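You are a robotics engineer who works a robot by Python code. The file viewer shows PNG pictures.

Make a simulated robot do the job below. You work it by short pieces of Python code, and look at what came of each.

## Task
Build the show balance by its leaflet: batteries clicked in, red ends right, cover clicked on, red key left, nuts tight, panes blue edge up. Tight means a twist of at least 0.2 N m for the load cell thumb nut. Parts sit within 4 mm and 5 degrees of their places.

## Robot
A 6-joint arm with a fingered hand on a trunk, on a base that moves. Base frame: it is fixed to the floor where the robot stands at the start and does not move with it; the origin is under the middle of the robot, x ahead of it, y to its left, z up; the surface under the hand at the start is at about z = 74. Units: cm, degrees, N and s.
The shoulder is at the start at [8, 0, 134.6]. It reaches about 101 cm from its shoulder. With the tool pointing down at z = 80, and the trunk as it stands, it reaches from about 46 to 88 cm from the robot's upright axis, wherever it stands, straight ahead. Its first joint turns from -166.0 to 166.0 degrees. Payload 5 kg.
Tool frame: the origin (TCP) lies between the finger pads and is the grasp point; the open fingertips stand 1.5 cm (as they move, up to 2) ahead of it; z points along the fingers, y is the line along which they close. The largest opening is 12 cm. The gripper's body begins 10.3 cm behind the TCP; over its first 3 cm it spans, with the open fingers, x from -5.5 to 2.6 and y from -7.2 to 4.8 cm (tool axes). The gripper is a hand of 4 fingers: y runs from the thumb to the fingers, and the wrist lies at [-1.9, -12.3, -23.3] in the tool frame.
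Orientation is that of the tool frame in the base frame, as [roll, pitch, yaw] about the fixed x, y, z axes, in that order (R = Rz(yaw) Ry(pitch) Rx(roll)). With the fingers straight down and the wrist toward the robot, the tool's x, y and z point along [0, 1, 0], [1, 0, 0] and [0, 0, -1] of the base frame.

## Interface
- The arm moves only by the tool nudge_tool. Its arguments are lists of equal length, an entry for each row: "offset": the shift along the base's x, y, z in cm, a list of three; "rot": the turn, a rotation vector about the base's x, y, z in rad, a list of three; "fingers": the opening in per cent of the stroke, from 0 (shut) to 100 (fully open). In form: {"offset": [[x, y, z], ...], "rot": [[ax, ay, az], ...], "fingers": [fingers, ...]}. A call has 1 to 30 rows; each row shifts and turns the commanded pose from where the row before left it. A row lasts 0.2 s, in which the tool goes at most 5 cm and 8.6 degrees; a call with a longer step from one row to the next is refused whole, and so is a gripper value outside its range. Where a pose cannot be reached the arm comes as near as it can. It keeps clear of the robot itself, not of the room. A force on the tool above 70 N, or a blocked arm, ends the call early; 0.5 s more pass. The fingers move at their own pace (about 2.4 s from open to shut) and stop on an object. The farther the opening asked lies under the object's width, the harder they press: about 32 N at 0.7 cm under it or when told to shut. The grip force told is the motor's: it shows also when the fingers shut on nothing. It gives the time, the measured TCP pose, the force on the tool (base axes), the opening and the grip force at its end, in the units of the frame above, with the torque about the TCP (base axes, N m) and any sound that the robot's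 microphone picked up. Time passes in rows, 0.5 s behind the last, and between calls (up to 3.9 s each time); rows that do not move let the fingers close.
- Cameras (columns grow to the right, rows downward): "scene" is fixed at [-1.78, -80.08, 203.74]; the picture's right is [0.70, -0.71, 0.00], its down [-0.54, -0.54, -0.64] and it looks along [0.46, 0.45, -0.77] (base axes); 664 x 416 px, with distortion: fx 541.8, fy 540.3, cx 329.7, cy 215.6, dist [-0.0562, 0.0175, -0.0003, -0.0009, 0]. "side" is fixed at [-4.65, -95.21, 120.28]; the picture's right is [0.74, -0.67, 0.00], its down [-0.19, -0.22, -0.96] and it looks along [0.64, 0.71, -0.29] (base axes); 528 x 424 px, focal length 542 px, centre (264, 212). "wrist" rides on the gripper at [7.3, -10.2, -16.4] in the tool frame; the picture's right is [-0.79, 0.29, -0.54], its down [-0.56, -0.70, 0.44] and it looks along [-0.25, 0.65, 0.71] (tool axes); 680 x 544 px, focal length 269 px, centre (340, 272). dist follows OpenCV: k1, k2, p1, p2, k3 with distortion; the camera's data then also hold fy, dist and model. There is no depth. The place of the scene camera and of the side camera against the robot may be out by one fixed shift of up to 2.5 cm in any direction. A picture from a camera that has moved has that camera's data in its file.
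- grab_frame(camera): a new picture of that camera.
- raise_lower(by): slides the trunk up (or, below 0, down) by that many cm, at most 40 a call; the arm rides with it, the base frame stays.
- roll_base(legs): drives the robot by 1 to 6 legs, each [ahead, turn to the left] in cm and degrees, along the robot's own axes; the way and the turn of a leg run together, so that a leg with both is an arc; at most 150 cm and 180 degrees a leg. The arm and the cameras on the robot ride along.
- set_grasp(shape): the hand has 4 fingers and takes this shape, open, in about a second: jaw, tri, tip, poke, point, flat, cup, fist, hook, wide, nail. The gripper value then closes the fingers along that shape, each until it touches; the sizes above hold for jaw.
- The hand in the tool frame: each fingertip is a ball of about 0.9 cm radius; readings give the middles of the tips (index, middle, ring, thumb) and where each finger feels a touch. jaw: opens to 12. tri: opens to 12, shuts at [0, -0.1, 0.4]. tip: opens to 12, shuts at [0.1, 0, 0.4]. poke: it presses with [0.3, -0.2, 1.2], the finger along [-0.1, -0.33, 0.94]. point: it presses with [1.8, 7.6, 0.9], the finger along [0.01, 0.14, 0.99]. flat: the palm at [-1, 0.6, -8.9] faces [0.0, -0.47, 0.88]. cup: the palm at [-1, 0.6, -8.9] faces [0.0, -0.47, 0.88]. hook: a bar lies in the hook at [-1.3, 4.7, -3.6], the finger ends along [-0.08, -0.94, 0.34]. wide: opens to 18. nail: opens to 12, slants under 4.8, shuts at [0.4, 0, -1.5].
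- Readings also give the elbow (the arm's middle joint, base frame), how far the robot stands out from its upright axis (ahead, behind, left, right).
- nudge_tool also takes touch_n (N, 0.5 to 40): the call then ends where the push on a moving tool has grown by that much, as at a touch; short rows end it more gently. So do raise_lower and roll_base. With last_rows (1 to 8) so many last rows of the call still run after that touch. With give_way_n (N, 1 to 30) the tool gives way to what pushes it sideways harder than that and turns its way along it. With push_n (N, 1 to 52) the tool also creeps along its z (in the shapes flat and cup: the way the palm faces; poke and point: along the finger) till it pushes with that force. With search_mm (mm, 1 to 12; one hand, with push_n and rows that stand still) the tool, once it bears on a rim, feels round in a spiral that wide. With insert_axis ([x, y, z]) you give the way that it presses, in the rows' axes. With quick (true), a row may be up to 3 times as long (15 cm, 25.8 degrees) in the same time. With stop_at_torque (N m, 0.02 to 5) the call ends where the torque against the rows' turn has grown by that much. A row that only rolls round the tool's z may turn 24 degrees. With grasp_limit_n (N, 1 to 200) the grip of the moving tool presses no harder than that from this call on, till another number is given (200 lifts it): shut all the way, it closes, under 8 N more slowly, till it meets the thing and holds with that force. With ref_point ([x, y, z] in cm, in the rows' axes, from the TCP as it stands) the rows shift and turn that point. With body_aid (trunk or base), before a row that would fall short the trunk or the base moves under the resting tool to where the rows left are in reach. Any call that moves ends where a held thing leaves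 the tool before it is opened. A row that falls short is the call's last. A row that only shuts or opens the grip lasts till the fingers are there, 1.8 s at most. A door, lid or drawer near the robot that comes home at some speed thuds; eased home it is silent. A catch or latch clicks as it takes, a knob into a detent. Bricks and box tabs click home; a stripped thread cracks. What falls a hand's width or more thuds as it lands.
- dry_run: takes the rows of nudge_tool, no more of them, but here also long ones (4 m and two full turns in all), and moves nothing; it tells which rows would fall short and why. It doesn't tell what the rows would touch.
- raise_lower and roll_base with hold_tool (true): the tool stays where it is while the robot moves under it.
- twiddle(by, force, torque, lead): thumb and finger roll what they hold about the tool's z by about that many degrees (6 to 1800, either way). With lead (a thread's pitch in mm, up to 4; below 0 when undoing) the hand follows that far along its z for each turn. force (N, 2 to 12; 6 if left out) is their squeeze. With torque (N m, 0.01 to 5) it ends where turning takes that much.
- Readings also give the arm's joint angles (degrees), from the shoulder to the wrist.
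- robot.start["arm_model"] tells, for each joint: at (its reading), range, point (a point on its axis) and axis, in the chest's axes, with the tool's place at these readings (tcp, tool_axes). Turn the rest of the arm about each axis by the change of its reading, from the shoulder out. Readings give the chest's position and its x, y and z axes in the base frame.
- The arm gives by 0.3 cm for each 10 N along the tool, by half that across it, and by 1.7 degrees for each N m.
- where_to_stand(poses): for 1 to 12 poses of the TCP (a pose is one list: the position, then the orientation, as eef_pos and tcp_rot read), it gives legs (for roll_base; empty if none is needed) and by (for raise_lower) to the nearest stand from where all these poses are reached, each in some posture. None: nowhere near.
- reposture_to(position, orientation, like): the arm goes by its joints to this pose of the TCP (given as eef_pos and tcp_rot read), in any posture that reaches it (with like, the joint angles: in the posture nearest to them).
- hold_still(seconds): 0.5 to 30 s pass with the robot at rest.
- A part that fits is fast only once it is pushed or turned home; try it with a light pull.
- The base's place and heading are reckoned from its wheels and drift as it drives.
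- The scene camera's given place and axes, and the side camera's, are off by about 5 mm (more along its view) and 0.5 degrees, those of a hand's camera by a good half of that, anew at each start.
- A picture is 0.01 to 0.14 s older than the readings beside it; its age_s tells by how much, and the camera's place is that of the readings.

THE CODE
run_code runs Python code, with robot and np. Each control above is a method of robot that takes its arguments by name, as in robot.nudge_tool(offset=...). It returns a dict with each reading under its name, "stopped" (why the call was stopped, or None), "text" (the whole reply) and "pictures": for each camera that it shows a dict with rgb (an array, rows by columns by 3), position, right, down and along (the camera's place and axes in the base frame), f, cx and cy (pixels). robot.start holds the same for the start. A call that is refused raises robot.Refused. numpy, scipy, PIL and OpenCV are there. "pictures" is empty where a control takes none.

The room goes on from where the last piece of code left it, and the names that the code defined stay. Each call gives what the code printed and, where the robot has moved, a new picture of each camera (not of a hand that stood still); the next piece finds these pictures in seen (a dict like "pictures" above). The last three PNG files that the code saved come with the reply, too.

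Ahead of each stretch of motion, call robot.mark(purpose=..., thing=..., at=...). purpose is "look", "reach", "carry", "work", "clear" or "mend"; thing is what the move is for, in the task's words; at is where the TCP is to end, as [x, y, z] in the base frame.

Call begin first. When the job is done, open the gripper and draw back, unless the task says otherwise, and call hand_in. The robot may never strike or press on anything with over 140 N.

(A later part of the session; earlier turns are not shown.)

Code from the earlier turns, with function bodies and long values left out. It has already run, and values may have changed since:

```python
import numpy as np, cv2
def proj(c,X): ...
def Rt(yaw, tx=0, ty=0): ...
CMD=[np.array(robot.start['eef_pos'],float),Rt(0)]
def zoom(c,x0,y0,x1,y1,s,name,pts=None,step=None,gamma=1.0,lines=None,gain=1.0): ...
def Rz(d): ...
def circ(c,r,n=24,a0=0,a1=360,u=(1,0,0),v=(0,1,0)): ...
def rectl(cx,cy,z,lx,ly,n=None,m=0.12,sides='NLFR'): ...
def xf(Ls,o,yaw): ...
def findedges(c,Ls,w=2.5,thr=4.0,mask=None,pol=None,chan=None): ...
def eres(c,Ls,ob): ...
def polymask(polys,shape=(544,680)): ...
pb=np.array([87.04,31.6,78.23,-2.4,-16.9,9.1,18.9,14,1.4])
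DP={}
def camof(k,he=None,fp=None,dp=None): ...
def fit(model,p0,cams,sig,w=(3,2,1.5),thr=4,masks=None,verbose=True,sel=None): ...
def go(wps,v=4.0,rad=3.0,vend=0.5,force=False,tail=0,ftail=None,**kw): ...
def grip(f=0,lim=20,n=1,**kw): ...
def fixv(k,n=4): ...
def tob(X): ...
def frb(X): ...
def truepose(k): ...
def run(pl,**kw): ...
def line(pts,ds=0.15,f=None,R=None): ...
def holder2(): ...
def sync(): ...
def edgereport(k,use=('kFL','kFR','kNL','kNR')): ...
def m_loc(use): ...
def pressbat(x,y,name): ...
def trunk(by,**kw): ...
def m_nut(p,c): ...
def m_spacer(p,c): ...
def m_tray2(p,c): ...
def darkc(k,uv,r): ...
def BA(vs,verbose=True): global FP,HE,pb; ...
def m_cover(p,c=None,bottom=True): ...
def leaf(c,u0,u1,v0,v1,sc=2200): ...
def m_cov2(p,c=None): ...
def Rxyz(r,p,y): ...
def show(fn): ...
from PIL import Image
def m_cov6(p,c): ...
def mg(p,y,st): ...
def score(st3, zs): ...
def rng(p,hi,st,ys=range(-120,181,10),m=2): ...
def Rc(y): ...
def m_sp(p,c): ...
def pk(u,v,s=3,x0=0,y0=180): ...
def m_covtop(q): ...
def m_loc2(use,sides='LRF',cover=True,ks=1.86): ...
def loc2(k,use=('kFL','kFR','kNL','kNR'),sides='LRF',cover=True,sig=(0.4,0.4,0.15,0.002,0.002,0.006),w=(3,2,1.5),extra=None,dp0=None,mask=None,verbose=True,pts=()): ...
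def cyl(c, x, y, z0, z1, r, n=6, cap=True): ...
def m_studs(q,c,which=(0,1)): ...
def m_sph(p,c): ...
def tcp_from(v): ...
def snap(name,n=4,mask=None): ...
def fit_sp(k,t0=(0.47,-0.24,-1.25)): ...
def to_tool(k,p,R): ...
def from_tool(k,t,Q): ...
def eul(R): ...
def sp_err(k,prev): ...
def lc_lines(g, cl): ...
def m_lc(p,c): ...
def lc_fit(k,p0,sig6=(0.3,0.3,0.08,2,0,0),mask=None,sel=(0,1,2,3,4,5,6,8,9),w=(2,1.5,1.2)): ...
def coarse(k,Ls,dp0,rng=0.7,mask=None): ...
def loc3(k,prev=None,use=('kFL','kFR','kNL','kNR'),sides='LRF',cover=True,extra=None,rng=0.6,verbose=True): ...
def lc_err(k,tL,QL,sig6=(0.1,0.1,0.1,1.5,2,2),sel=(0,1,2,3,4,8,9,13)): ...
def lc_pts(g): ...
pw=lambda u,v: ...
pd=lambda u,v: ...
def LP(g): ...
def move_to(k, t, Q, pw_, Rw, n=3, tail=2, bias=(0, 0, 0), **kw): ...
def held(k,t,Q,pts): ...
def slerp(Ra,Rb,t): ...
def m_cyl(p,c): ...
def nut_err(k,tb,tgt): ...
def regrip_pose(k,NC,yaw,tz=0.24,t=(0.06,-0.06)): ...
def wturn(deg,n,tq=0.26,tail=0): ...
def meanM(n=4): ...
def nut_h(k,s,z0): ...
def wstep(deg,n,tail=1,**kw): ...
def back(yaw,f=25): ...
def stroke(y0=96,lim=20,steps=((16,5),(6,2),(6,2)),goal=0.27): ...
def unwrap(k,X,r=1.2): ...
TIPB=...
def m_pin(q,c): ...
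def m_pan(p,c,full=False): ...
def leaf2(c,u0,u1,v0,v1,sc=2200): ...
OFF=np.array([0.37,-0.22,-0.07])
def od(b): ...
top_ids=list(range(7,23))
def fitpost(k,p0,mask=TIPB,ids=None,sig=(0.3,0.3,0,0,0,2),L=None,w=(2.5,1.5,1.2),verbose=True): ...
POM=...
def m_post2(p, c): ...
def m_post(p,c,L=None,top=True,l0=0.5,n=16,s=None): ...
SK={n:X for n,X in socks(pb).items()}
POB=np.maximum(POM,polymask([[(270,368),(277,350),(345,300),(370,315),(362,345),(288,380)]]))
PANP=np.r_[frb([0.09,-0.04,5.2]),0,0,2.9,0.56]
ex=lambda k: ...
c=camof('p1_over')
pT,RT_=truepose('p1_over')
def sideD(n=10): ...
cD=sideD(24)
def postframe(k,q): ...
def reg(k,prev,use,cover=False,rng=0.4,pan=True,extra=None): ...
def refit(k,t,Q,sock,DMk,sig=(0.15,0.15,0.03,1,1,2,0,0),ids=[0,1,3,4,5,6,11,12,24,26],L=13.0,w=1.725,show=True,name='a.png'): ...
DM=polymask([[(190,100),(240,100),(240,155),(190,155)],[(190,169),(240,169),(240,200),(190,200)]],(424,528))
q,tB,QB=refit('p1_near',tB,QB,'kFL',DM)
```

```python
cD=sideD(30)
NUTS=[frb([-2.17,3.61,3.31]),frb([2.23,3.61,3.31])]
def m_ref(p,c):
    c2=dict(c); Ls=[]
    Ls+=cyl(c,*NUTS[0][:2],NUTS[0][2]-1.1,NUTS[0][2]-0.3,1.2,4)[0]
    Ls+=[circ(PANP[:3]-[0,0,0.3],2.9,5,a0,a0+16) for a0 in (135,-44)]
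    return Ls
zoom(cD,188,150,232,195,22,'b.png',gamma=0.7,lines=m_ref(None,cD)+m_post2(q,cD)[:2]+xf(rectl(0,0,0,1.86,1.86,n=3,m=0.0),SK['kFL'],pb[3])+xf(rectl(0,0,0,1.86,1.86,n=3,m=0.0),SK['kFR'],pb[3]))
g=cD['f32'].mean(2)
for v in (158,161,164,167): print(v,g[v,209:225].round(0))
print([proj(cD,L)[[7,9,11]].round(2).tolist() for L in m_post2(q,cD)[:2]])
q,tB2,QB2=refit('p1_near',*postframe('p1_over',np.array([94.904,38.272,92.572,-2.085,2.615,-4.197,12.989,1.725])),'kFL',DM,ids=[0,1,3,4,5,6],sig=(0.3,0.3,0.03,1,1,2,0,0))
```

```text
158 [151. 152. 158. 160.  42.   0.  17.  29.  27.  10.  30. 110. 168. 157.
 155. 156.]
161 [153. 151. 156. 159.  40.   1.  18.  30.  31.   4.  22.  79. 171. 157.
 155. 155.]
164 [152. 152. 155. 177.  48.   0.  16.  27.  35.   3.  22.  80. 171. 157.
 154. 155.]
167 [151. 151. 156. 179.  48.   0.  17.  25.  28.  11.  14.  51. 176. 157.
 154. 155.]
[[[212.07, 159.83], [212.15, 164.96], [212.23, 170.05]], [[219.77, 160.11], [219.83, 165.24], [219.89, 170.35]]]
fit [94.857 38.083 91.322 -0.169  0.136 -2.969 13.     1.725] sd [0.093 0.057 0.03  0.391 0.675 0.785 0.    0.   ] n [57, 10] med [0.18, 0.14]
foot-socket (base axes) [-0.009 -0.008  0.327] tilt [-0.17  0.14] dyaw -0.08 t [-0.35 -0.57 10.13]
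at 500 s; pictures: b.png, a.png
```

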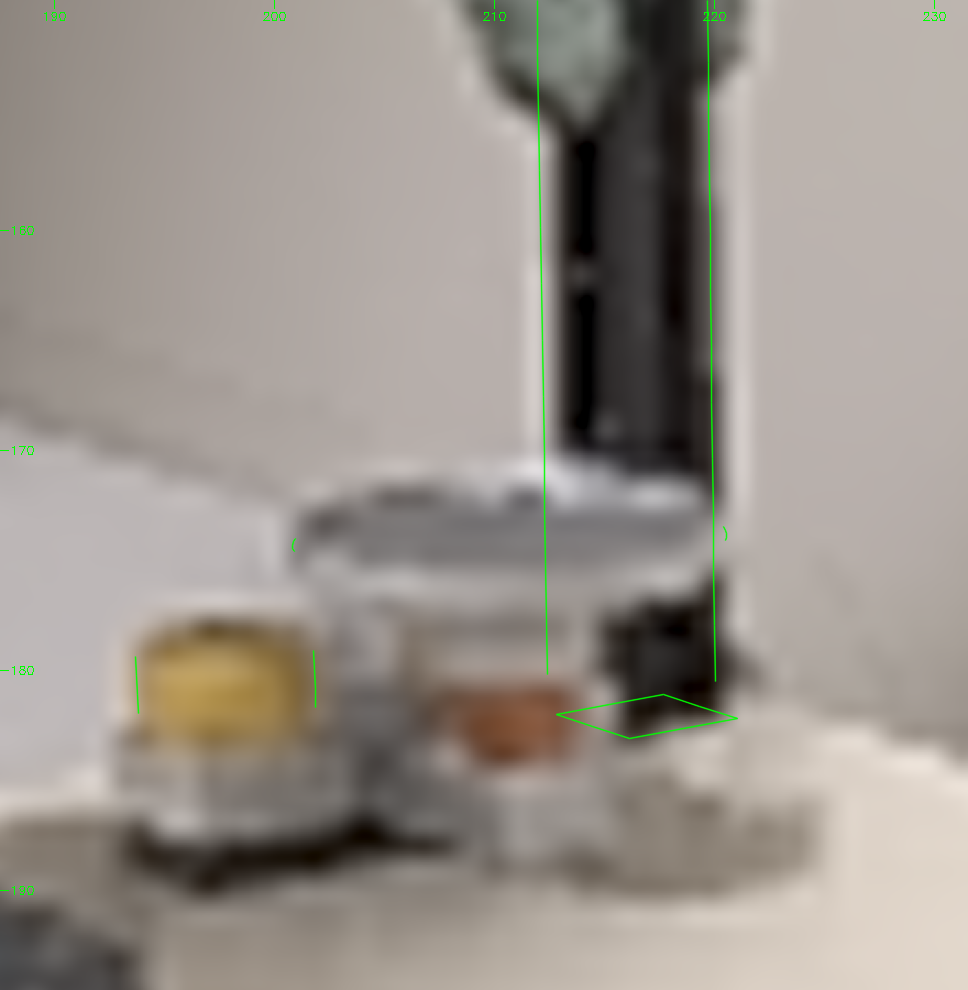

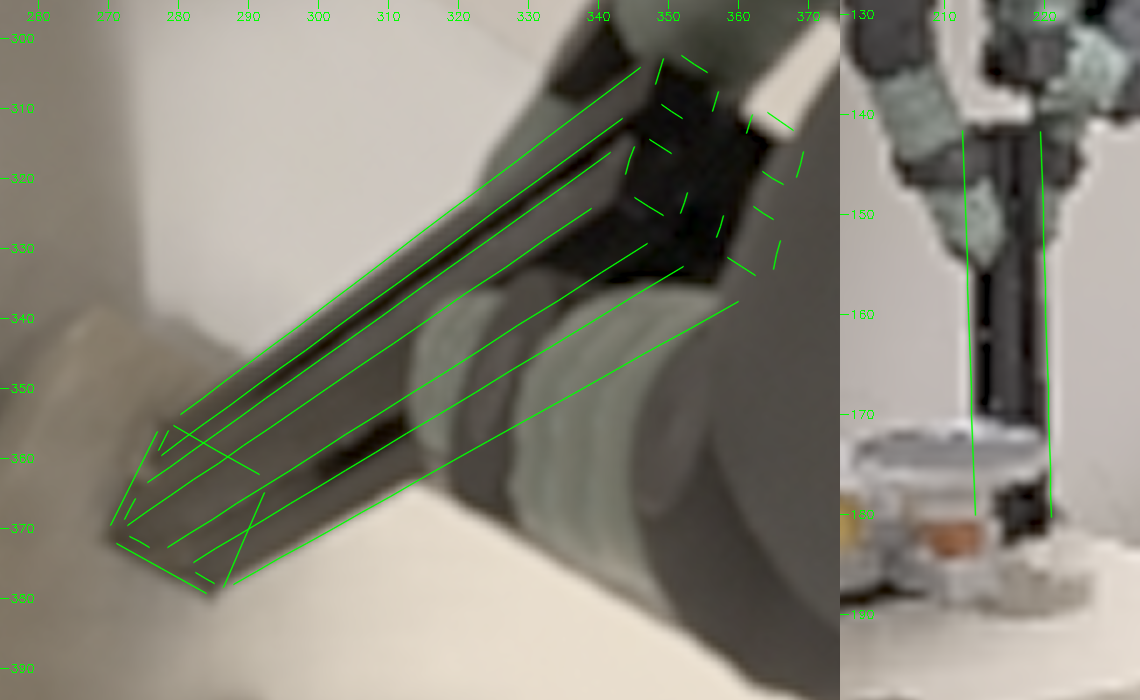

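```python
tB,QB=tB2,QB2
r=run(line([[0,0,-2.0]],ds=0.13),touch_n=2.2)
print(r['fingertips'])
snap('p1_in',mask=POB); reg('p1_in','p1_near',('kFR',))
DM=polymask([[(190,100),(240,100),(240,157),(190,157)],[(190,170),(240,170),(240,200),(190,200)]],(424,528))
pB,RB=from_tool('p1_in',tB,QB); print(tob(pB))
q,t_,Q_=refit('p1_in',tB,QB,'kFL',DM,ids=[0,1,3,4,5,6],sig=(0.3,0.3,0.03,1,1,2,0,0))
```

```text
t 503.8 pos [94.76, 38.18, 86.53] yaw -2.1 z [ 0.043  0.039 -0.998] F [0.8, -0.3, -0.7] M [0.01, -0.01, -0.03] w 0.6 g 9.0 stop None
   >> touch: [[0.16, 0.56, 0.46], -, -, [-0.02, -0.85, 0.09]]
   >> joints allow a turn about the tool's z of: [20.0, -70.0]
   cmd [94.73 38.15 86.51] err [0.03 0.03 0.02]
[[0.36, 0.97, 0.49], [-1.12, -0.28, -6.87], [-3.29, -0.5, -7.77], [-0.03, -1.6, 0.26]]
loc p1_in [ 0.215 -0.149  0.167] [-0.09 -0.33  0.03] sd [0.025 0.032 0.03 ] n 87 med 0.18
[ 6.96986745  7.03194707 -1.43496709]
fit [ 9.4667e+01  3.7953e+01  8.9560e+01  9.8000e-01 -5.3000e-02 -2.5140e+00
  1.3000e+01  1.7250e+00] sd [0.099 0.065 0.03  0.485 0.786 0.839 0.    0.   ] n [50, 7] med [0.28, 0.3]
foot-socket (base axes) [-0.15   0.113 -1.433] tilt [ 0.98 -0.05] dyaw 0.38 t [-0.27 -0.69 10.13]
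at 504 s; pictures: scene, wrist, side, a.png
```

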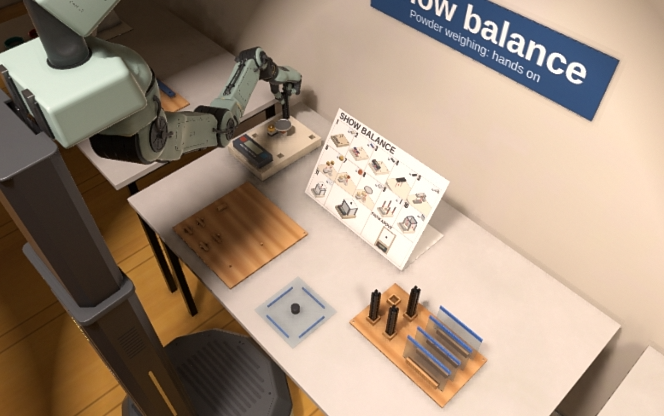

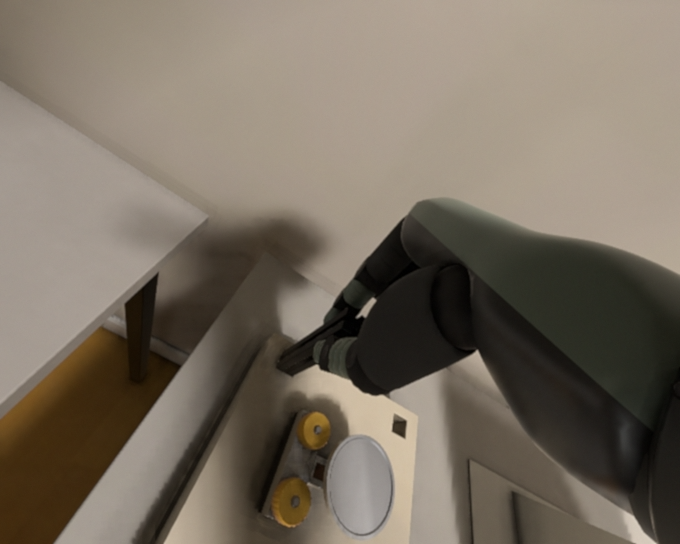

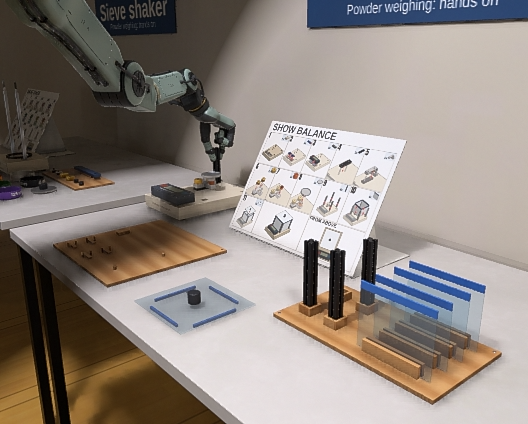

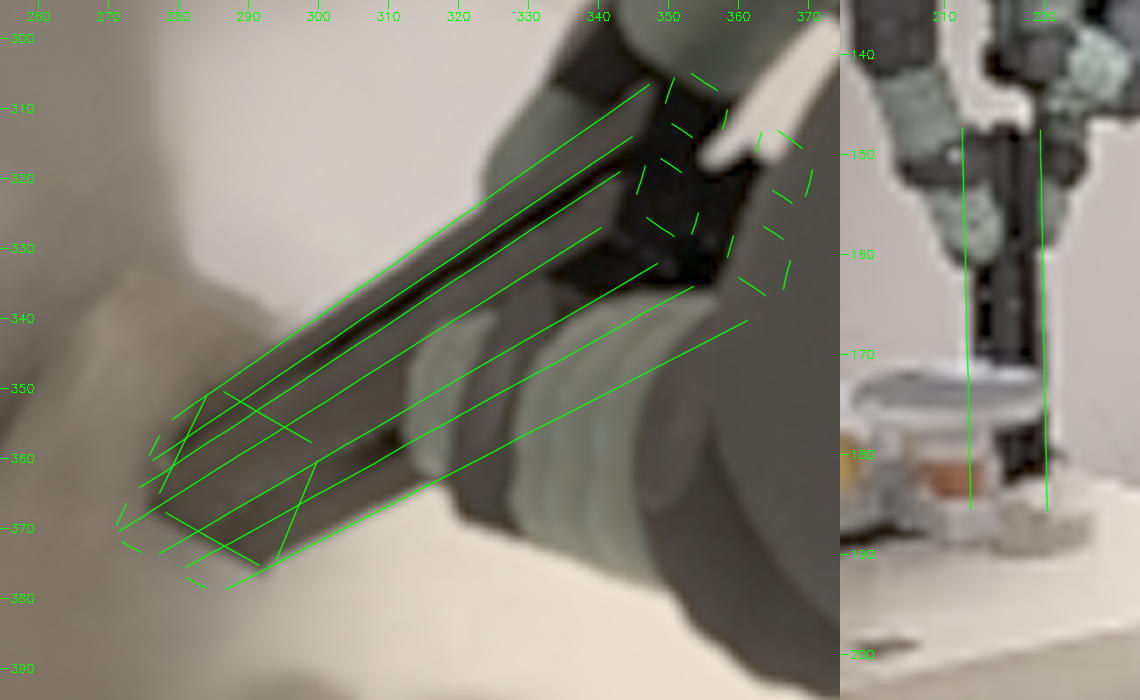

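```python
r=run(line([[0,0,-1.3]],ds=0.13),touch_n=2.5)
print(r['fingertips'])
snap('p1_in2',mask=POB); reg('p1_in2','p1_in',('kFR',))
DM=polymask([[(190,100),(240,100),(240,162),(190,162)],[(190,170),(240,170),(240,200),(190,200)]],(424,528))
pB,RB=from_tool('p1_in2',tB,QB); print(tob(pB))
q,t_,Q_=refit('p1_in2',tB,QB,'kFL',DM,ids=[0,1,3,4,5,6,11,12],sig=(0.3,0.3,0.3,1,1,2,0,0))
```

```text
t 505.5 pos [94.65, 38.22, 86.3] yaw -1.8 z [ 0.046  0.037 -0.998] F [0.9, -0.6, -0.3] M [-0.01, -0.06, 0.01] w 0.71 g 8.8 stop stopped in row 6: the force on the tool changed by as much as was asked; the commanded pose now lies on the row's line, as far along as the tool got
   >> touch: [[0.18, 0.56, 0.37], -, -, [-0.01, -0.97, 0.1]]
   >> joints allow a turn about the tool's z of: [20.0, -70.0]
   >> stopped in row 6: the force on the tool changed by as much as was asked; the commanded pose now lies on the row's line, as far along as the tool got
[[0.28, 1.0, 0.53], [-1.12, -0.28, -6.87], [-3.29, -0.5, -7.77], [-0.03, -1.6, 0.26]]
loc p1_in2 [ 0.18  -0.012  0.056] [ 0.02 -0.31  0.08] sd [0.02  0.027 0.03 ] n 85 med 0.18
[ 7.00937756  7.01361321 -1.75408576]
fit [94.706 37.942 88.967  0.808 -0.318 -2.58  13.     1.725] sd [0.093 0.058 0.145 0.462 0.74  0.772 0.    0.   ] n [56, 6] med [0.19, 0.17]
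foot-socket (base axes) [-0.05   0.065 -2.026] tilt [ 0.81 -0.32] dyaw 0.31 t [-0.31 -0.64 10.4 ]
at 505 s; pictures: scene, wrist, side, a.png
```

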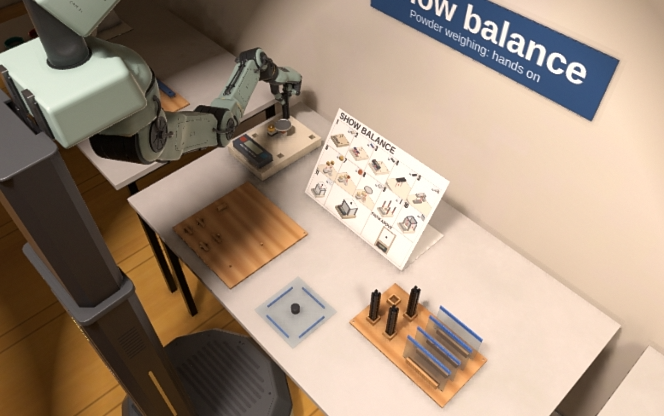

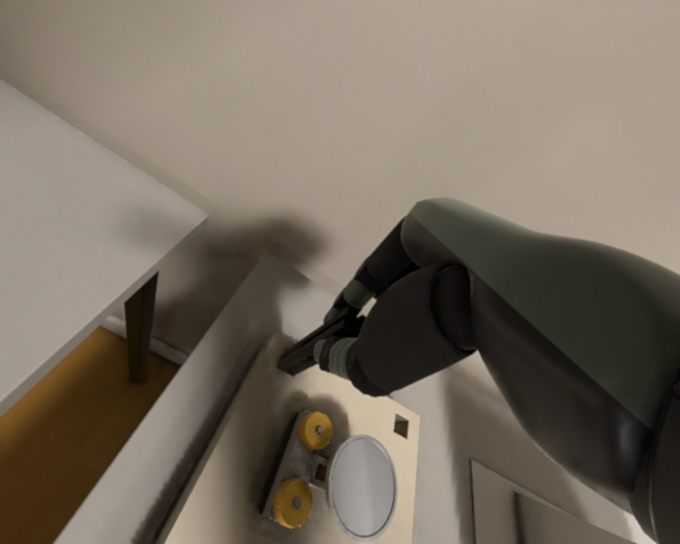

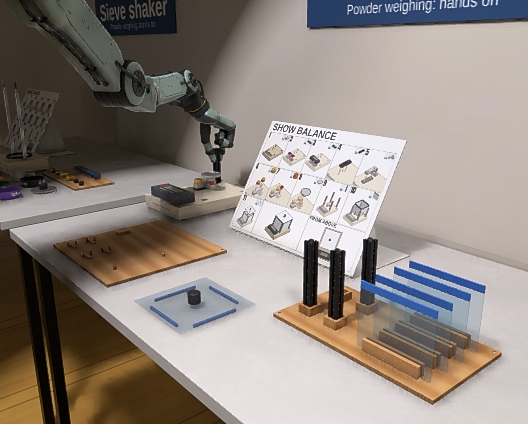

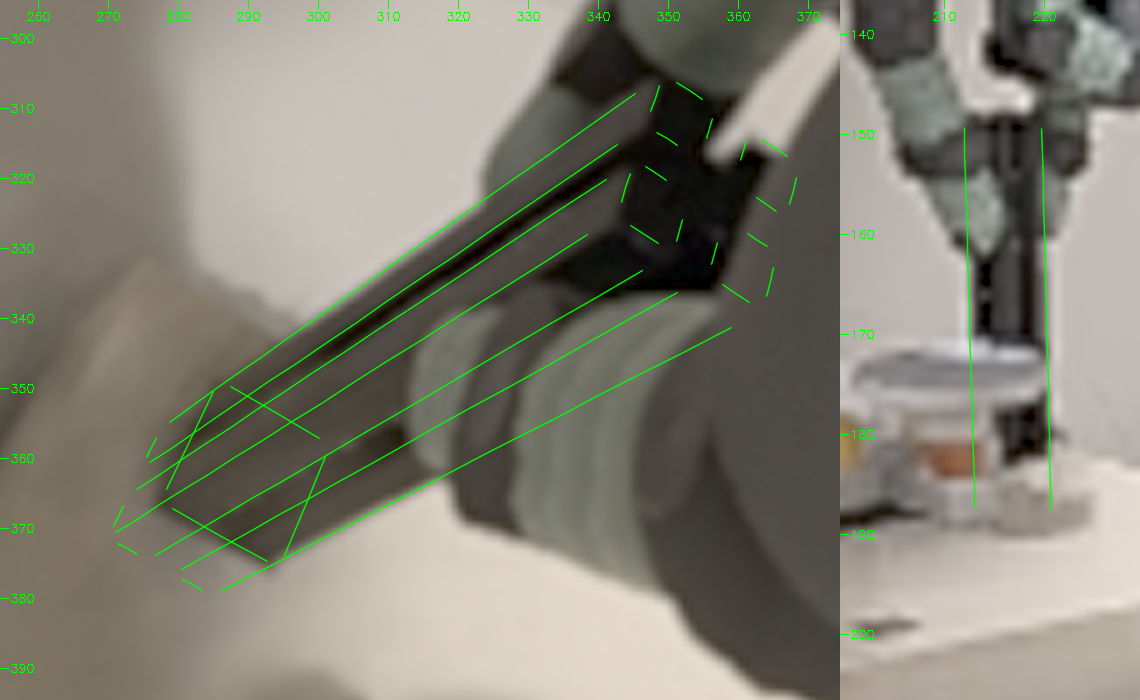

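```python
def release_up(f,h,thing,R=None):
    robot.mark(purpose='clear',thing=thing,at=(CMD[0]+[0,0,h]).round(1).tolist())
    p0=CMD[0].copy(); R0=CMD[1]; R=R0 if R is None else R
    zs=[0,0,0.3,1.2,2.8,h-1.2,h]; fs=[f*0.6,f*0.9,f,f,f+2,f+4,f+4]; ts=[0,0,0,0.1,0.4,0.8,1]
    return run([(p0+[0,0,z],slerp(R0,R,t),ff) for z,ff,t in zip(zs,fs,ts)])
r=release_up(30,6.0,'first post',Rt(-2.5))
snap('p1_done',mask=TIPB); reg('p1_done','p1_over',('kFR','kNL'))
c=camof('p1_done'); cD=sideD(16)
DM=polymask([[(190,170),(240,170),(240,200),(190,200)]],(424,528))
def m_stand(p,c): return m_post(p,c,L=10.5)
q=fit(m_stand,np.r_[SK['kFL']+[0,0,11],0,0,pb[3],1.725,0.45,0.5],[c,cD],[0.3,0.3,0.3,1,1,2,0,0.1,0.1],w=(2.5,1.5,1.2),masks=[TIPB,DM],sel=[[0,1]+top_ids,[0,1]])
print(tob(q[:3]),tob(q[:3]+Rxyz(*q[3:6])@[0,0,-11]))
A=zoom(c,255,310,355,410,7,None,gamma=0.55,lines=m_stand(q,c))
u=proj(cD,q[:3])[0]; B=zoom(cD,u[0]-15,u[1]-15,u[0]+15,u[1]+55,10,None,gamma=0.6,lines=m_stand(q,cD)[:2]+m_stand(q,cD)[7:])
Image.fromarray(np.hstack([A,B[:700]])).save('a.png')
```

```text
t 508.6 pos [94.66, 38.24, 92.38] yaw -2.4 z [ 0.004  0.003 -1.   ] F [-1.7, -0.2, -0.4] M [0.03, -0.01, 0.0] w 3.86 g 0.1 stop None
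   >> joints allow a turn about the tool's z of: [30.0, -70.0]
   cmd [94.73 38.15 92.3 ] err [-0.07  0.09  0.08]
loc p1_done [ 0.367 -0.351  0.065] [-0.    0.   -0.42] sd [0.033 0.048 0.061] n 90 med 0.22
fit [94.912 38.051 89.035  0.217  0.274 -2.941  1.725  0.385  0.501] sd [0.035 0.029 0.072 0.306 0.403 0.704 0.    0.024 0.1  ] n [59, 21] med [0.16, 0.11]
[ 7.07839227  7.00037798 11.03968759] [7.0257583  7.04210078 0.03989265]
at 509 s; pictures: scene, wrist, side, a.png
```

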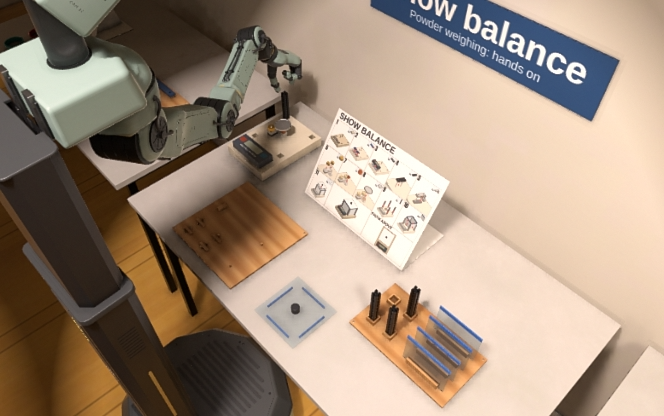

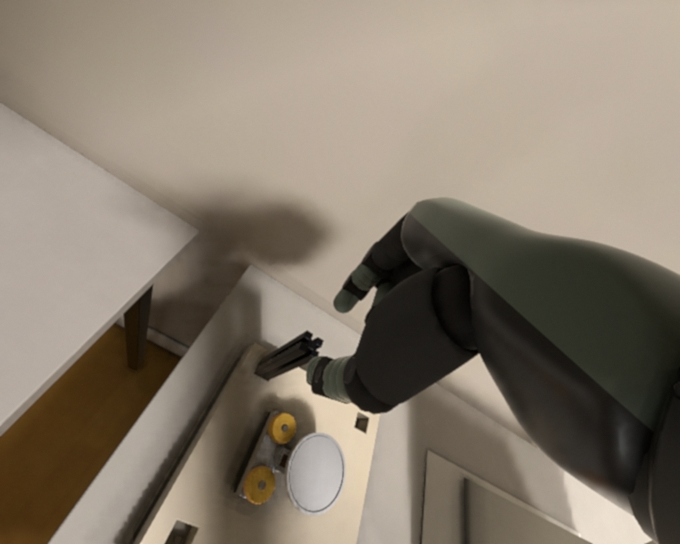

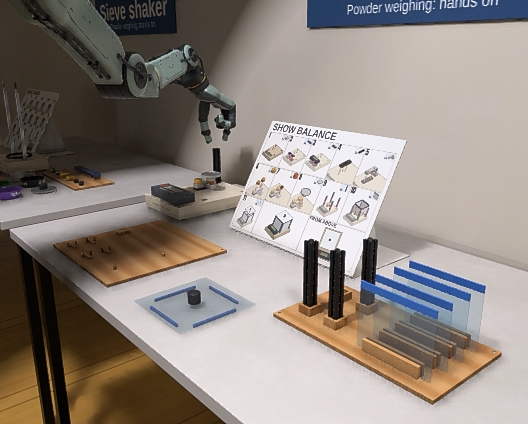

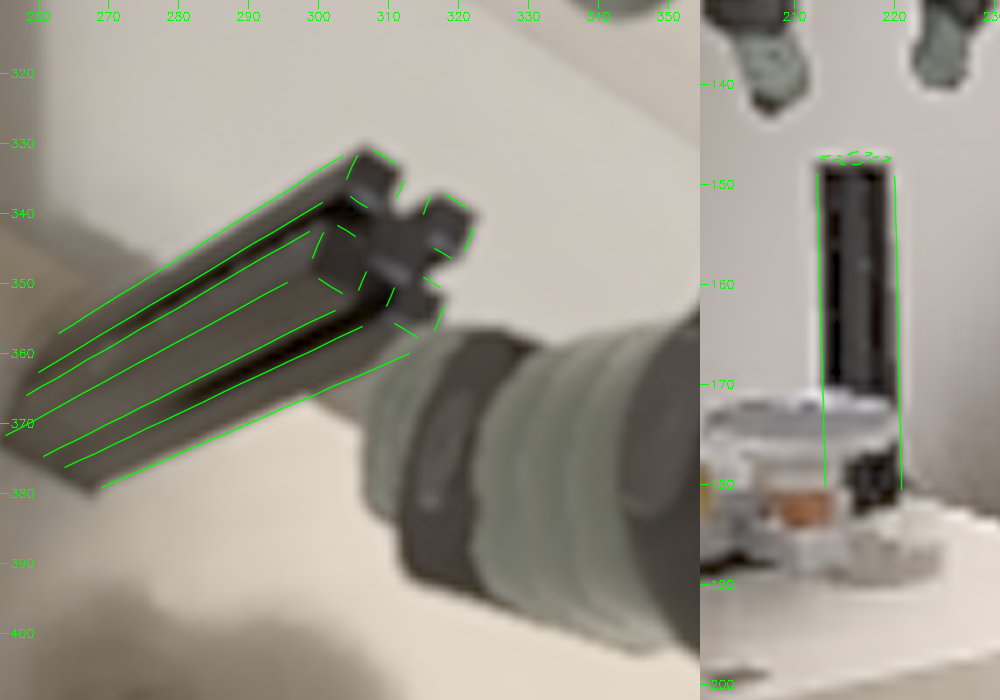

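```python
RACK={'NL':[57.05,-37.5],'NR':[56.85,-43.5],'FR':[64.9,-43.75]}
def to_rack(n,name,via):
    x,y=RACK[n]; robot.mark(purpose='reach',thing=name,at=[x,y,85.1])
    r=go(via+[(np.array([x+1.5,y+10,92.5]),Rt(-1.8),34),(np.array([x,y,90.8]),Rt(-1.8),32)],v=4.8,rad=8,tail=2)
def hoverfit(k,n):
    snap(k,mask=TIPB); c=camof(k)
    q=fitpost(k,[*RACK[n],87.9,0,0,-1.8],w=(4,2.5,1.5,1.2))
    u=proj(c,q[:3])[0]; zoom(c,u[0]-75,u[1]-40,u[0]+45,u[1]+60,7,'a.png',gamma=0.55,lines=m_post(q,c))
    print('TCP',truepose(k)[0]); return q
to_rack('NL','second post',[(np.array([72,17,94.0]),Rt(-2),34)])
q=hoverfit('p2_hover','NL')
```

```text
rows 25 min margin 8.4 at 12; every row is in reach
t 513.6 pos [56.82, -37.55, 91.0] yaw -1.8 z [ 0.002  0.002 -1.   ] F [-0.6, -0.8, -0.2] M [-0.02, 0.02, -0.01] w 3.78 g 0.0 stop None
   >> mean force: [0.05, -0.05, -0.2]
   >> joints allow a turn about the tool's z of: [120.0, -30.0]
   cmd [ 57.05 -37.5   90.8 ] err [-0.23 -0.05  0.2 ]
fit [ 57.04  -37.342  87.9     0.      0.     -1.711] sd [0.012 0.01  0.    0.    0.    0.867] n [50] med [0.23]
TCP [ 56.92305339 -37.36810489  90.90563185]
at 514 s; pictures: scene, wrist, side, a.png
```

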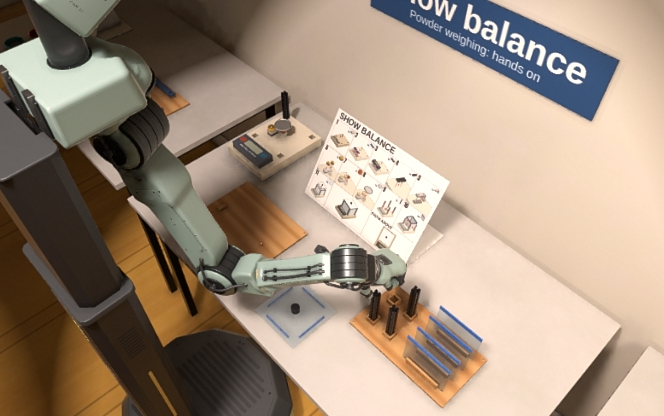

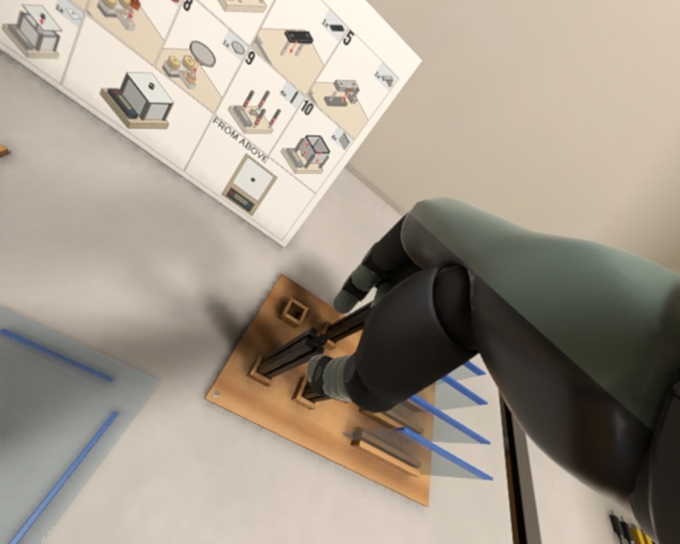

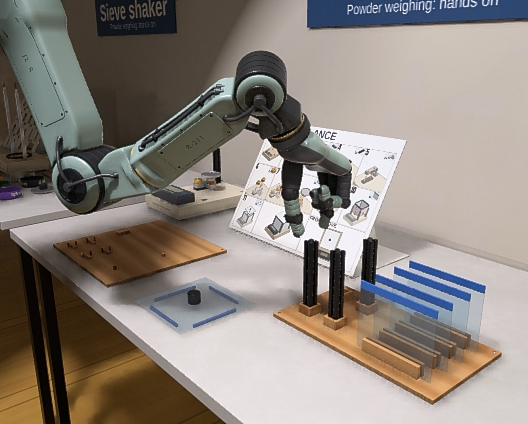

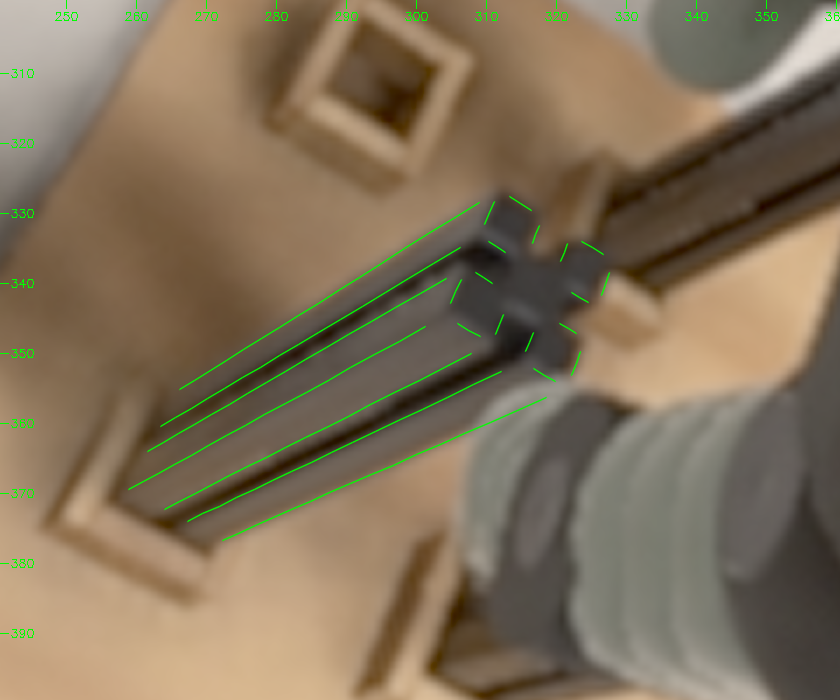

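```python
def take_post(k,q,name,sock):
    pT=truepose(k+'_hover')[0]; Rn=Rt(-1.8); tgt=np.r_[q[:2],85.1]-Rn@[0.12,-0.2,0]; d=tgt-pT; print(d.round(2))
    p0=CMD[0].copy()
    pl=[(p0+[d[0]*0.6,d[1]*0.6,d[2]*0.1],Rn,30),(p0+[d[0],d[1],d[2]*0.3],Rn,30),(p0+[d[0],d[1],d[2]*0.55],Rn,29),(p0+[d[0],d[1],d[2]*0.78],Rn,28),(p0+[d[0],d[1],d[2]*0.93],Rn,27),(p0+d,Rn,26),(p0+d,Rn,25)]
    r=run(pl,touch_n=4); assert not r['stopped']
    snap(k+'_low',mask=TIPB); c=camof(k+'_low')
    q2=fit(lambda p,c:m_post(p,c),q,[c],(0.3,0.3,0,0,0,1),w=(2.5,1.5,1.2),masks=[TIPB],sel=[[0,1,3,4,5,6,11,12]])
    t=to_tool(k+'_low',q2[:3],np.eye(3))[0]; print('post in tool',t.round(2))
    zoom(c,260,290,380,390,7,'a.png',gamma=0.55,lines=m_post(q2,c))
    assert abs(t[0]-0.12)<0.22 and abs(t[1]+0.2)<0.35
    r=grip(0,9,2)
    robot.mark(purpose='carry',thing=name,at=(SK[sock]-OFF+[0,0,8.3]).round(1).tolist())
    p0=CMD[0].copy()
    r=run([(p0+[0,0,z],CMD[1],0) for z in (0.3,0.8,1.5,2.3,3.2,4.0,4.5)],touch_n=6); print(r['fingertips'])
    snap(k+'_lift',mask=POB); zoom(camof(k+'_lift'),260,290,380,390,7,'b.png',gamma=0.55)
    return t
t=take_post('p2',q,'second post into the far right socket','kFR')
```

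```text
[ 0.31 -0.1  -5.81]
t 516.7 pos [57.32, -37.51, 84.87] yaw -1.8 z [ 0.002 -0.    -1.   ] F [-0.1, 0.2, 0.2] M [0.0, -0.04, -0.03] w 2.91 g 0.0 stop None
   >> joints allow a turn about the tool's z of: [130.0, -40.0]
   cmd [ 57.36 -37.6   84.99] err [-0.04  0.09 -0.12]
fit [ 57.214 -37.388  87.9     0.      0.      0.1  ] sd [0.026 0.018 0.    0.    0.    1.154] n [57] med [0.54]
post in tool [ 0.18 -0.08 -3.09]
t 518.4 pos [57.35, -37.52, 84.88] yaw -1.8 z [ 0.003 -0.    -1.   ] F [0.3, 0.3, -0.4] M [0.04, -0.02, 0.02] w 0.65 g 9.0 stop None
   >> mean force: [0.25, -0.18, 0.38]
   >> touch: [[0.2, 0.67, 0.56], -, -, [0.02, -1.02, 0.43]]
   >> joints allow a turn about the tool's z of: [130.0, -40.0]
[[0.25, 1.12, 0.65], [-1.16, -0.47, -6.59], [-3.35, -0.67, -7.37], [-0.11, -1.81, 0.28]]
t 520.8 pos [57.28, -37.65, 89.34] yaw -1.8 z [ 0.003 -0.    -1.   ] F [0.5, 0.5, 0.0] M [0.01, -0.01, 0.0] w 0.64 g 8.9 stop None
   >> touch: [[0.16, 0.68, 0.5], -, -, [-0.02, -0.99, 0.41]]
   >> joints allow a turn about the tool's z of: [120.0, -30.0]
   cmd [ 57.36 -37.6   89.49] err [-0.08 -0.05 -0.15]
[[0.25, 1.12, 0.65], [-1.26, -0.36, -6.83], [-3.29, -0.48, -7.71], [-0.11, -1.81, 0.28]]
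at 521 s; pictures: scene, wrist, side, a.png, b.png
```

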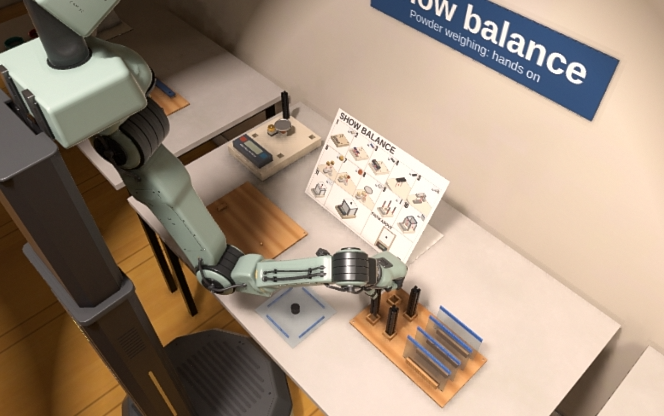

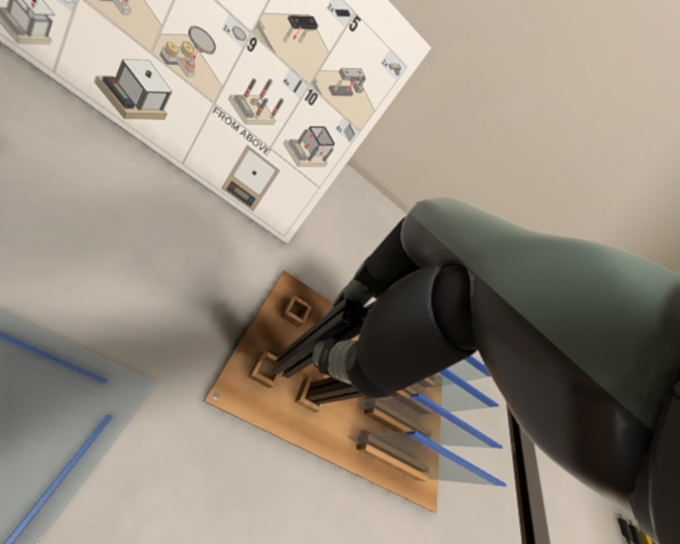

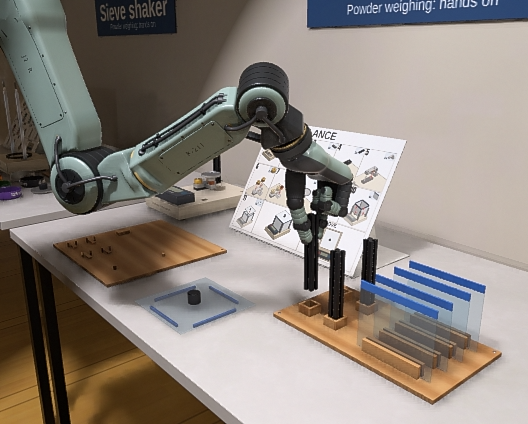

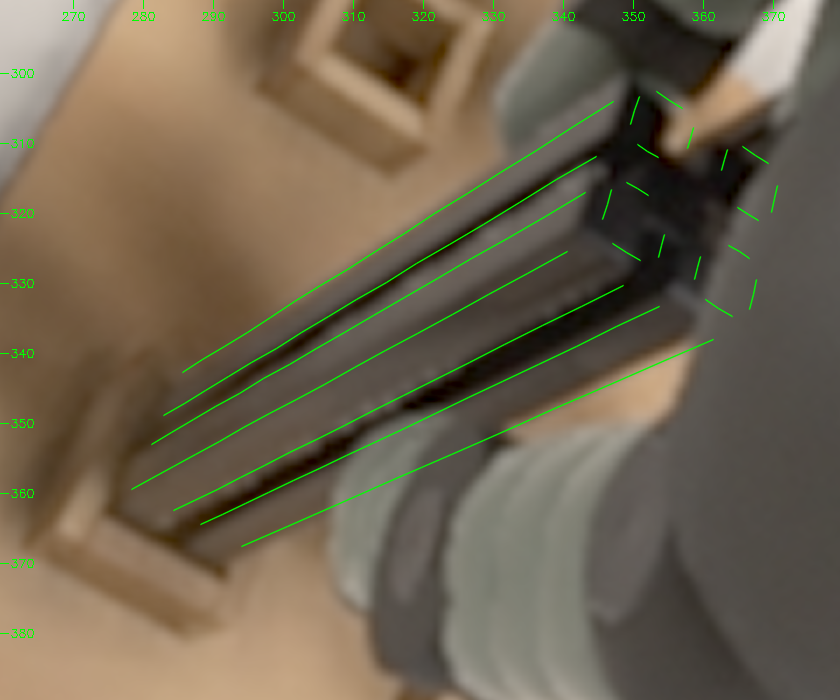

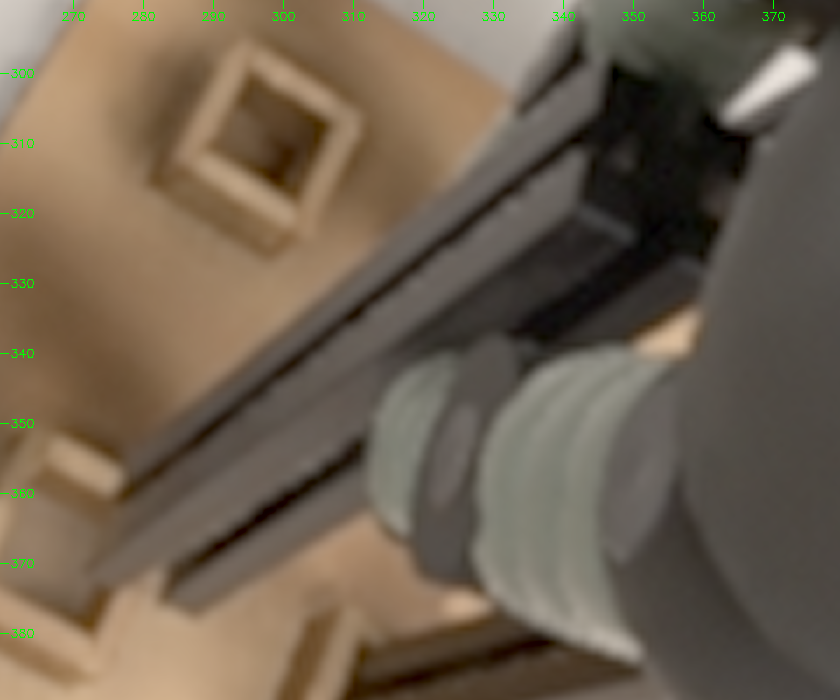

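```python
POM=polymask([[(311,347),(320,336),(358,334),(362,315),(375,297),(400,240),(420,190),(680,200),(680,544),(560,544),(470,420),(385,400),(340,383),(314,368)],[(321,322),(338,296),(345,280),(400,200),(420,260),(375,297),(360,305),(347,297),(322,320)]])
def liftfit(k,ztop,rows):
    c=camof(k); cD=sideD(16); pT,RT_=truepose(k)
    def mm(p,cc):
        q=p[:8].copy()
        if cc is cD: q[:3]+=p[8]*cD['right']
        return m_post2(q,cc)
    DMk=np.ones((424,528),np.uint8); DMk[rows[0]:rows[1]]=0
    p0=np.r_[pT+RT_@[0.2,0.0,ztop],-1,1,-2.5,13.1,1.725,0]
    q=fit(mm,p0,[c,cD],[0.3,0.3,0.03,2,2,2,0.05,0,0.3],w=(4,3,2,1.5,1.2),masks=[POM,DMk],sel=[[0,1,3,4,5,6,7,11,12,23,24,25,26],[0,1]])
    A=zoom(c,255,290,375,390,7,None,gamma=0.55,lines=mm(q,c))
    u=proj(cD,q[:3])[0]; B=zoom(cD,u[0]-20,u[1]-10,u[0]+20,u[1]+90,7,None,gamma=0.6,lines=mm(q,cD)[:2]+mm(q,cD)[23:])
    Image.fromarray(np.hstack([A,B[:700]])).save('a.png')
    t,Q=postframe(k,q[:8]); print('foot in tool',t.round(2)); return q[:8],t,Q
q,tB,QB=liftfit('p2_lift',-3.05,(250,286))
```

```text
fit [ 57.385 -37.276  92.459  -3.304   0.296 -20.327  13.083   1.725  -0.375] sd [0.032 0.022 0.031 0.103 0.208 0.757 0.054 0.    0.036] n [61, 16] med [0.52, 0.09]
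foot in tool [-0.37 -0.4  10.  ]
at 521 s; pictures: a.png
```

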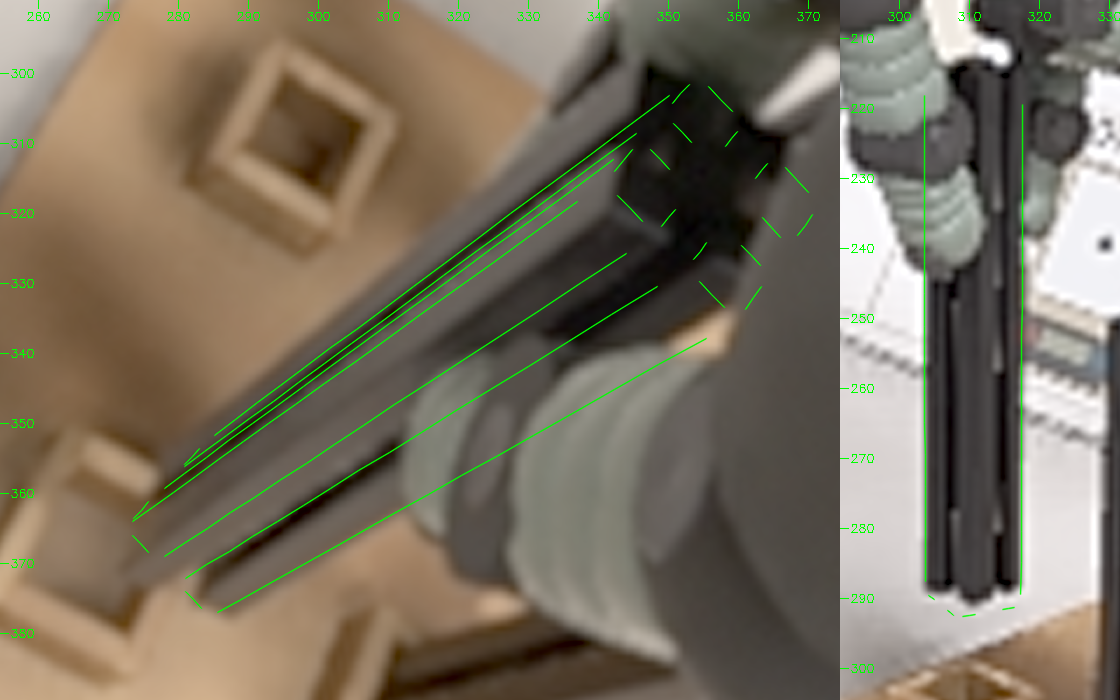

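```python
def multifit(mm,starts,cams,sig,masks,sel,w=(2,1.5,1.2)):
    best=None
    for p0 in starts:
        try: q=fit(mm,p0,cams,sig,w=w,masks=masks,sel=sel,verbose=False)
        except Exception as e: continue
        sc=0
        for cc,mk,s in zip(cams,masks,sel):
            o=findedges(cc,mm(q,cc),1.2,4,mk); o=o[np.isin(o[:,4],s)]
            if len(o): sc+=np.sum(1/(1+(eres(cc,mm(q,cc),o)/0.4)**2))
        sc-=0.5*np.sum(((q-p0)[np.array(sig)>0]/np.array(sig)[np.array(sig)>0])**2)
        if best is None or sc>best[0]: best=(sc,q)
    print('best score %.1f'%best[0])
    return fit(mm,best[1],cams,sig,w=(1.2,),masks=masks,sel=sel)
def liftfit(k,ztop,rows):
    c=camof(k); cD=sideD(16); pT,RT_=truepose(k)
    def mm(p,cc):
        q=p[:8].copy()
        if cc is cD: q[:3]+=p[8]*cD['right']
        return m_post2(q,cc)
    DMk=np.ones((424,528),np.uint8); DMk[rows[0]:rows[1]]=0
    st=[]
    for a in (-0.2,0,0.2,0.4):
        for b in (-0.9,-0.6,-0.3,0):
            top=pT+RT_@[0.15+a*0.8,-0.1+a*0.6,ztop]; bot=pT+RT_@[0.1+b*0.8,-0.1+b*0.6,ztop+13.1]; v=(top-bot)/13.1
            st.append(np.r_[top,np.degrees(-v[1]),np.degrees(v[0]),-2.5,13.1,1.725,-0.25])
    q=multifit(mm,st,[c,cD],[0.3,0.3,0.03,2,2,2,0.05,0,0.3],[POM,DMk],[[0,1,3,4,5,6,7,11,12,23,24,25,26],[0,1]])
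    A=zoom(c,255,290,375,390,7,None,gamma=0.55,lines=mm(q,c))
    u=proj(cD,q[:3])[0]; B=zoom(cD,u[0]-20,u[1]-10,u[0]+20,u[1]+90,7,None,gamma=0.6,lines=mm(q,cD)[:2]+mm(q,cD)[23:])
    Image.fromarray(np.hstack([A,B[:700]])).save('a.png')
    t,Q=postframe(k,q[:8]); print('foot in tool',t.round(2),'top',to_tool(k,q[:3],np.eye(3))[0].round(2)); return q[:8],t,Q
q,tB,QB=liftfit('p2_lift',-3.05,(250,286))
```

```text
best score 67.8
fit [ 57.569 -37.063  92.503  -3.244   3.352   2.222  13.086   1.725  -0.188] sd [0.032 0.021 0.041 0.11  0.16  0.69  0.049 0.    0.035] n [82, 16] med [0.16, 0.25]
foot in tool [-0.25 -0.63  9.94] top [ 0.53  0.12 -3.1 ]
at 521 s; pictures: a.png
```

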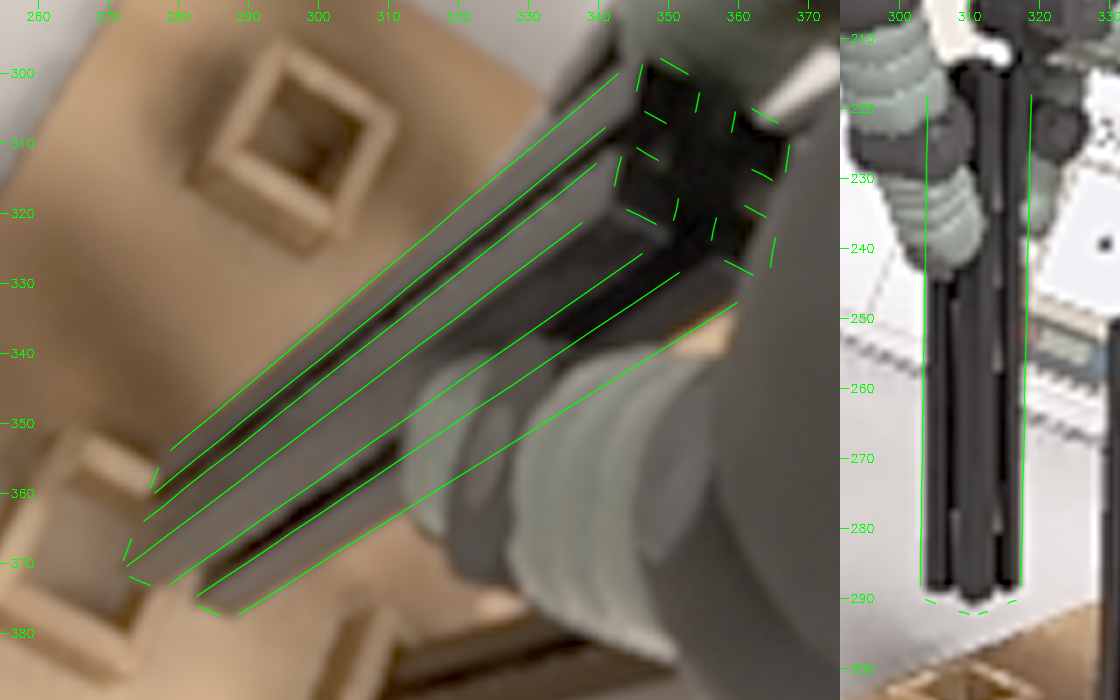

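```python
def pose_for(t,Q,pw,Rw):
    Rn=Rw@Q.T; return np.array(pw)-Rn@t-OFF,Rn
def dmask(r0,r1):
    m=np.ones((424,528),np.uint8); m[r0:r1]=0; return m
POB=np.maximum(POM,polymask([[(268,370),(276,352),(345,294),(370,310),(362,345),(288,381)]]))
pn,Rn=pose_for(tB,QB,SK['kFR']+[0,0,1.1],Rz(pb[3])); print(pn,eul(Rn@Rt(0).T))
r=go([(np.array([59.5,-22,92.0]),slerp(CMD[1],Rn,0.2),0),(np.array([72,16,94.0]),slerp(CMD[1],Rn,0.8),0),(np.array([pn[0]-2,pn[1]-0.6,93.5]),Rn,0),(pn,Rn,0)],v=4.2,rad=5,tail=2)
print(r['fingertips'])
snap('p2_over',mask=POB); c=reg('p2_over','p1_over',('kNR','kNL'),rng=0.5)
zoom(c,0,200,500,544,2,'b.png',gamma=0.7,lines=m_loc2(('kFR','kNR','kNL'),'LRF',False)+ex('p2_over'))
q,t_,Q_=refit('p2_over',tB,QB,'kFR',dmask(160,185),ids=[0,1,3,4,5,6,11,12],sig=(0.3,0.3,0.03,1,1,2,0,0),L=13.09)
```

```text
[93.77193622 23.94470307 89.12094693] [ 3.43663797 -3.30997423 -7.1603371 ]
rows 25 min margin 7.9 at 9; every row is in reach
t 526.0 pos [93.77, 24.0, 89.18] yaw -7.3 z [ 0.063  0.055 -0.996] F [1.3, -0.4, -0.9] M [0.0, 0.02, -0.03] w 0.58 g 9.3 stop None
   >> mean force: [-0.16, -0.17, -1.31]
   >> touch: [[0.21, 0.8, 0.52], -, -, [-0.01, -0.95, 0.35]]
   >> joints allow a turn about the tool's z of: [70.0, -100.0]
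   cmd [93.77 23.94 89.12] err [-0.    0.06  0.06]
[[0.25, 1.12, 0.65], [-1.26, -0.36, -6.83], [-3.33, -0.52, -7.83], [-0.11, -1.81, 0.28]]
loc p2_over [ 0.26  -0.275 -0.096] [-0.2  -0.12 -0.19] sd [0.024 0.027 0.036] n 89 med 0.28
fit [94.072 24.178 92.16  -1.107 -0.117 -3.474 13.09   1.725] sd [0.024 0.017 0.029 0.151 0.225 0.719 0.    0.   ] n [67, 16] med [0.23, 0.15]
foot-socket (base axes) [-0.037 -0.151  1.077] tilt [-1.11 -0.12] dyaw -0.58 t [-0.41 -0.66  9.92]
at 526 s; pictures: scene, wrist, side, b.png, a.png
```

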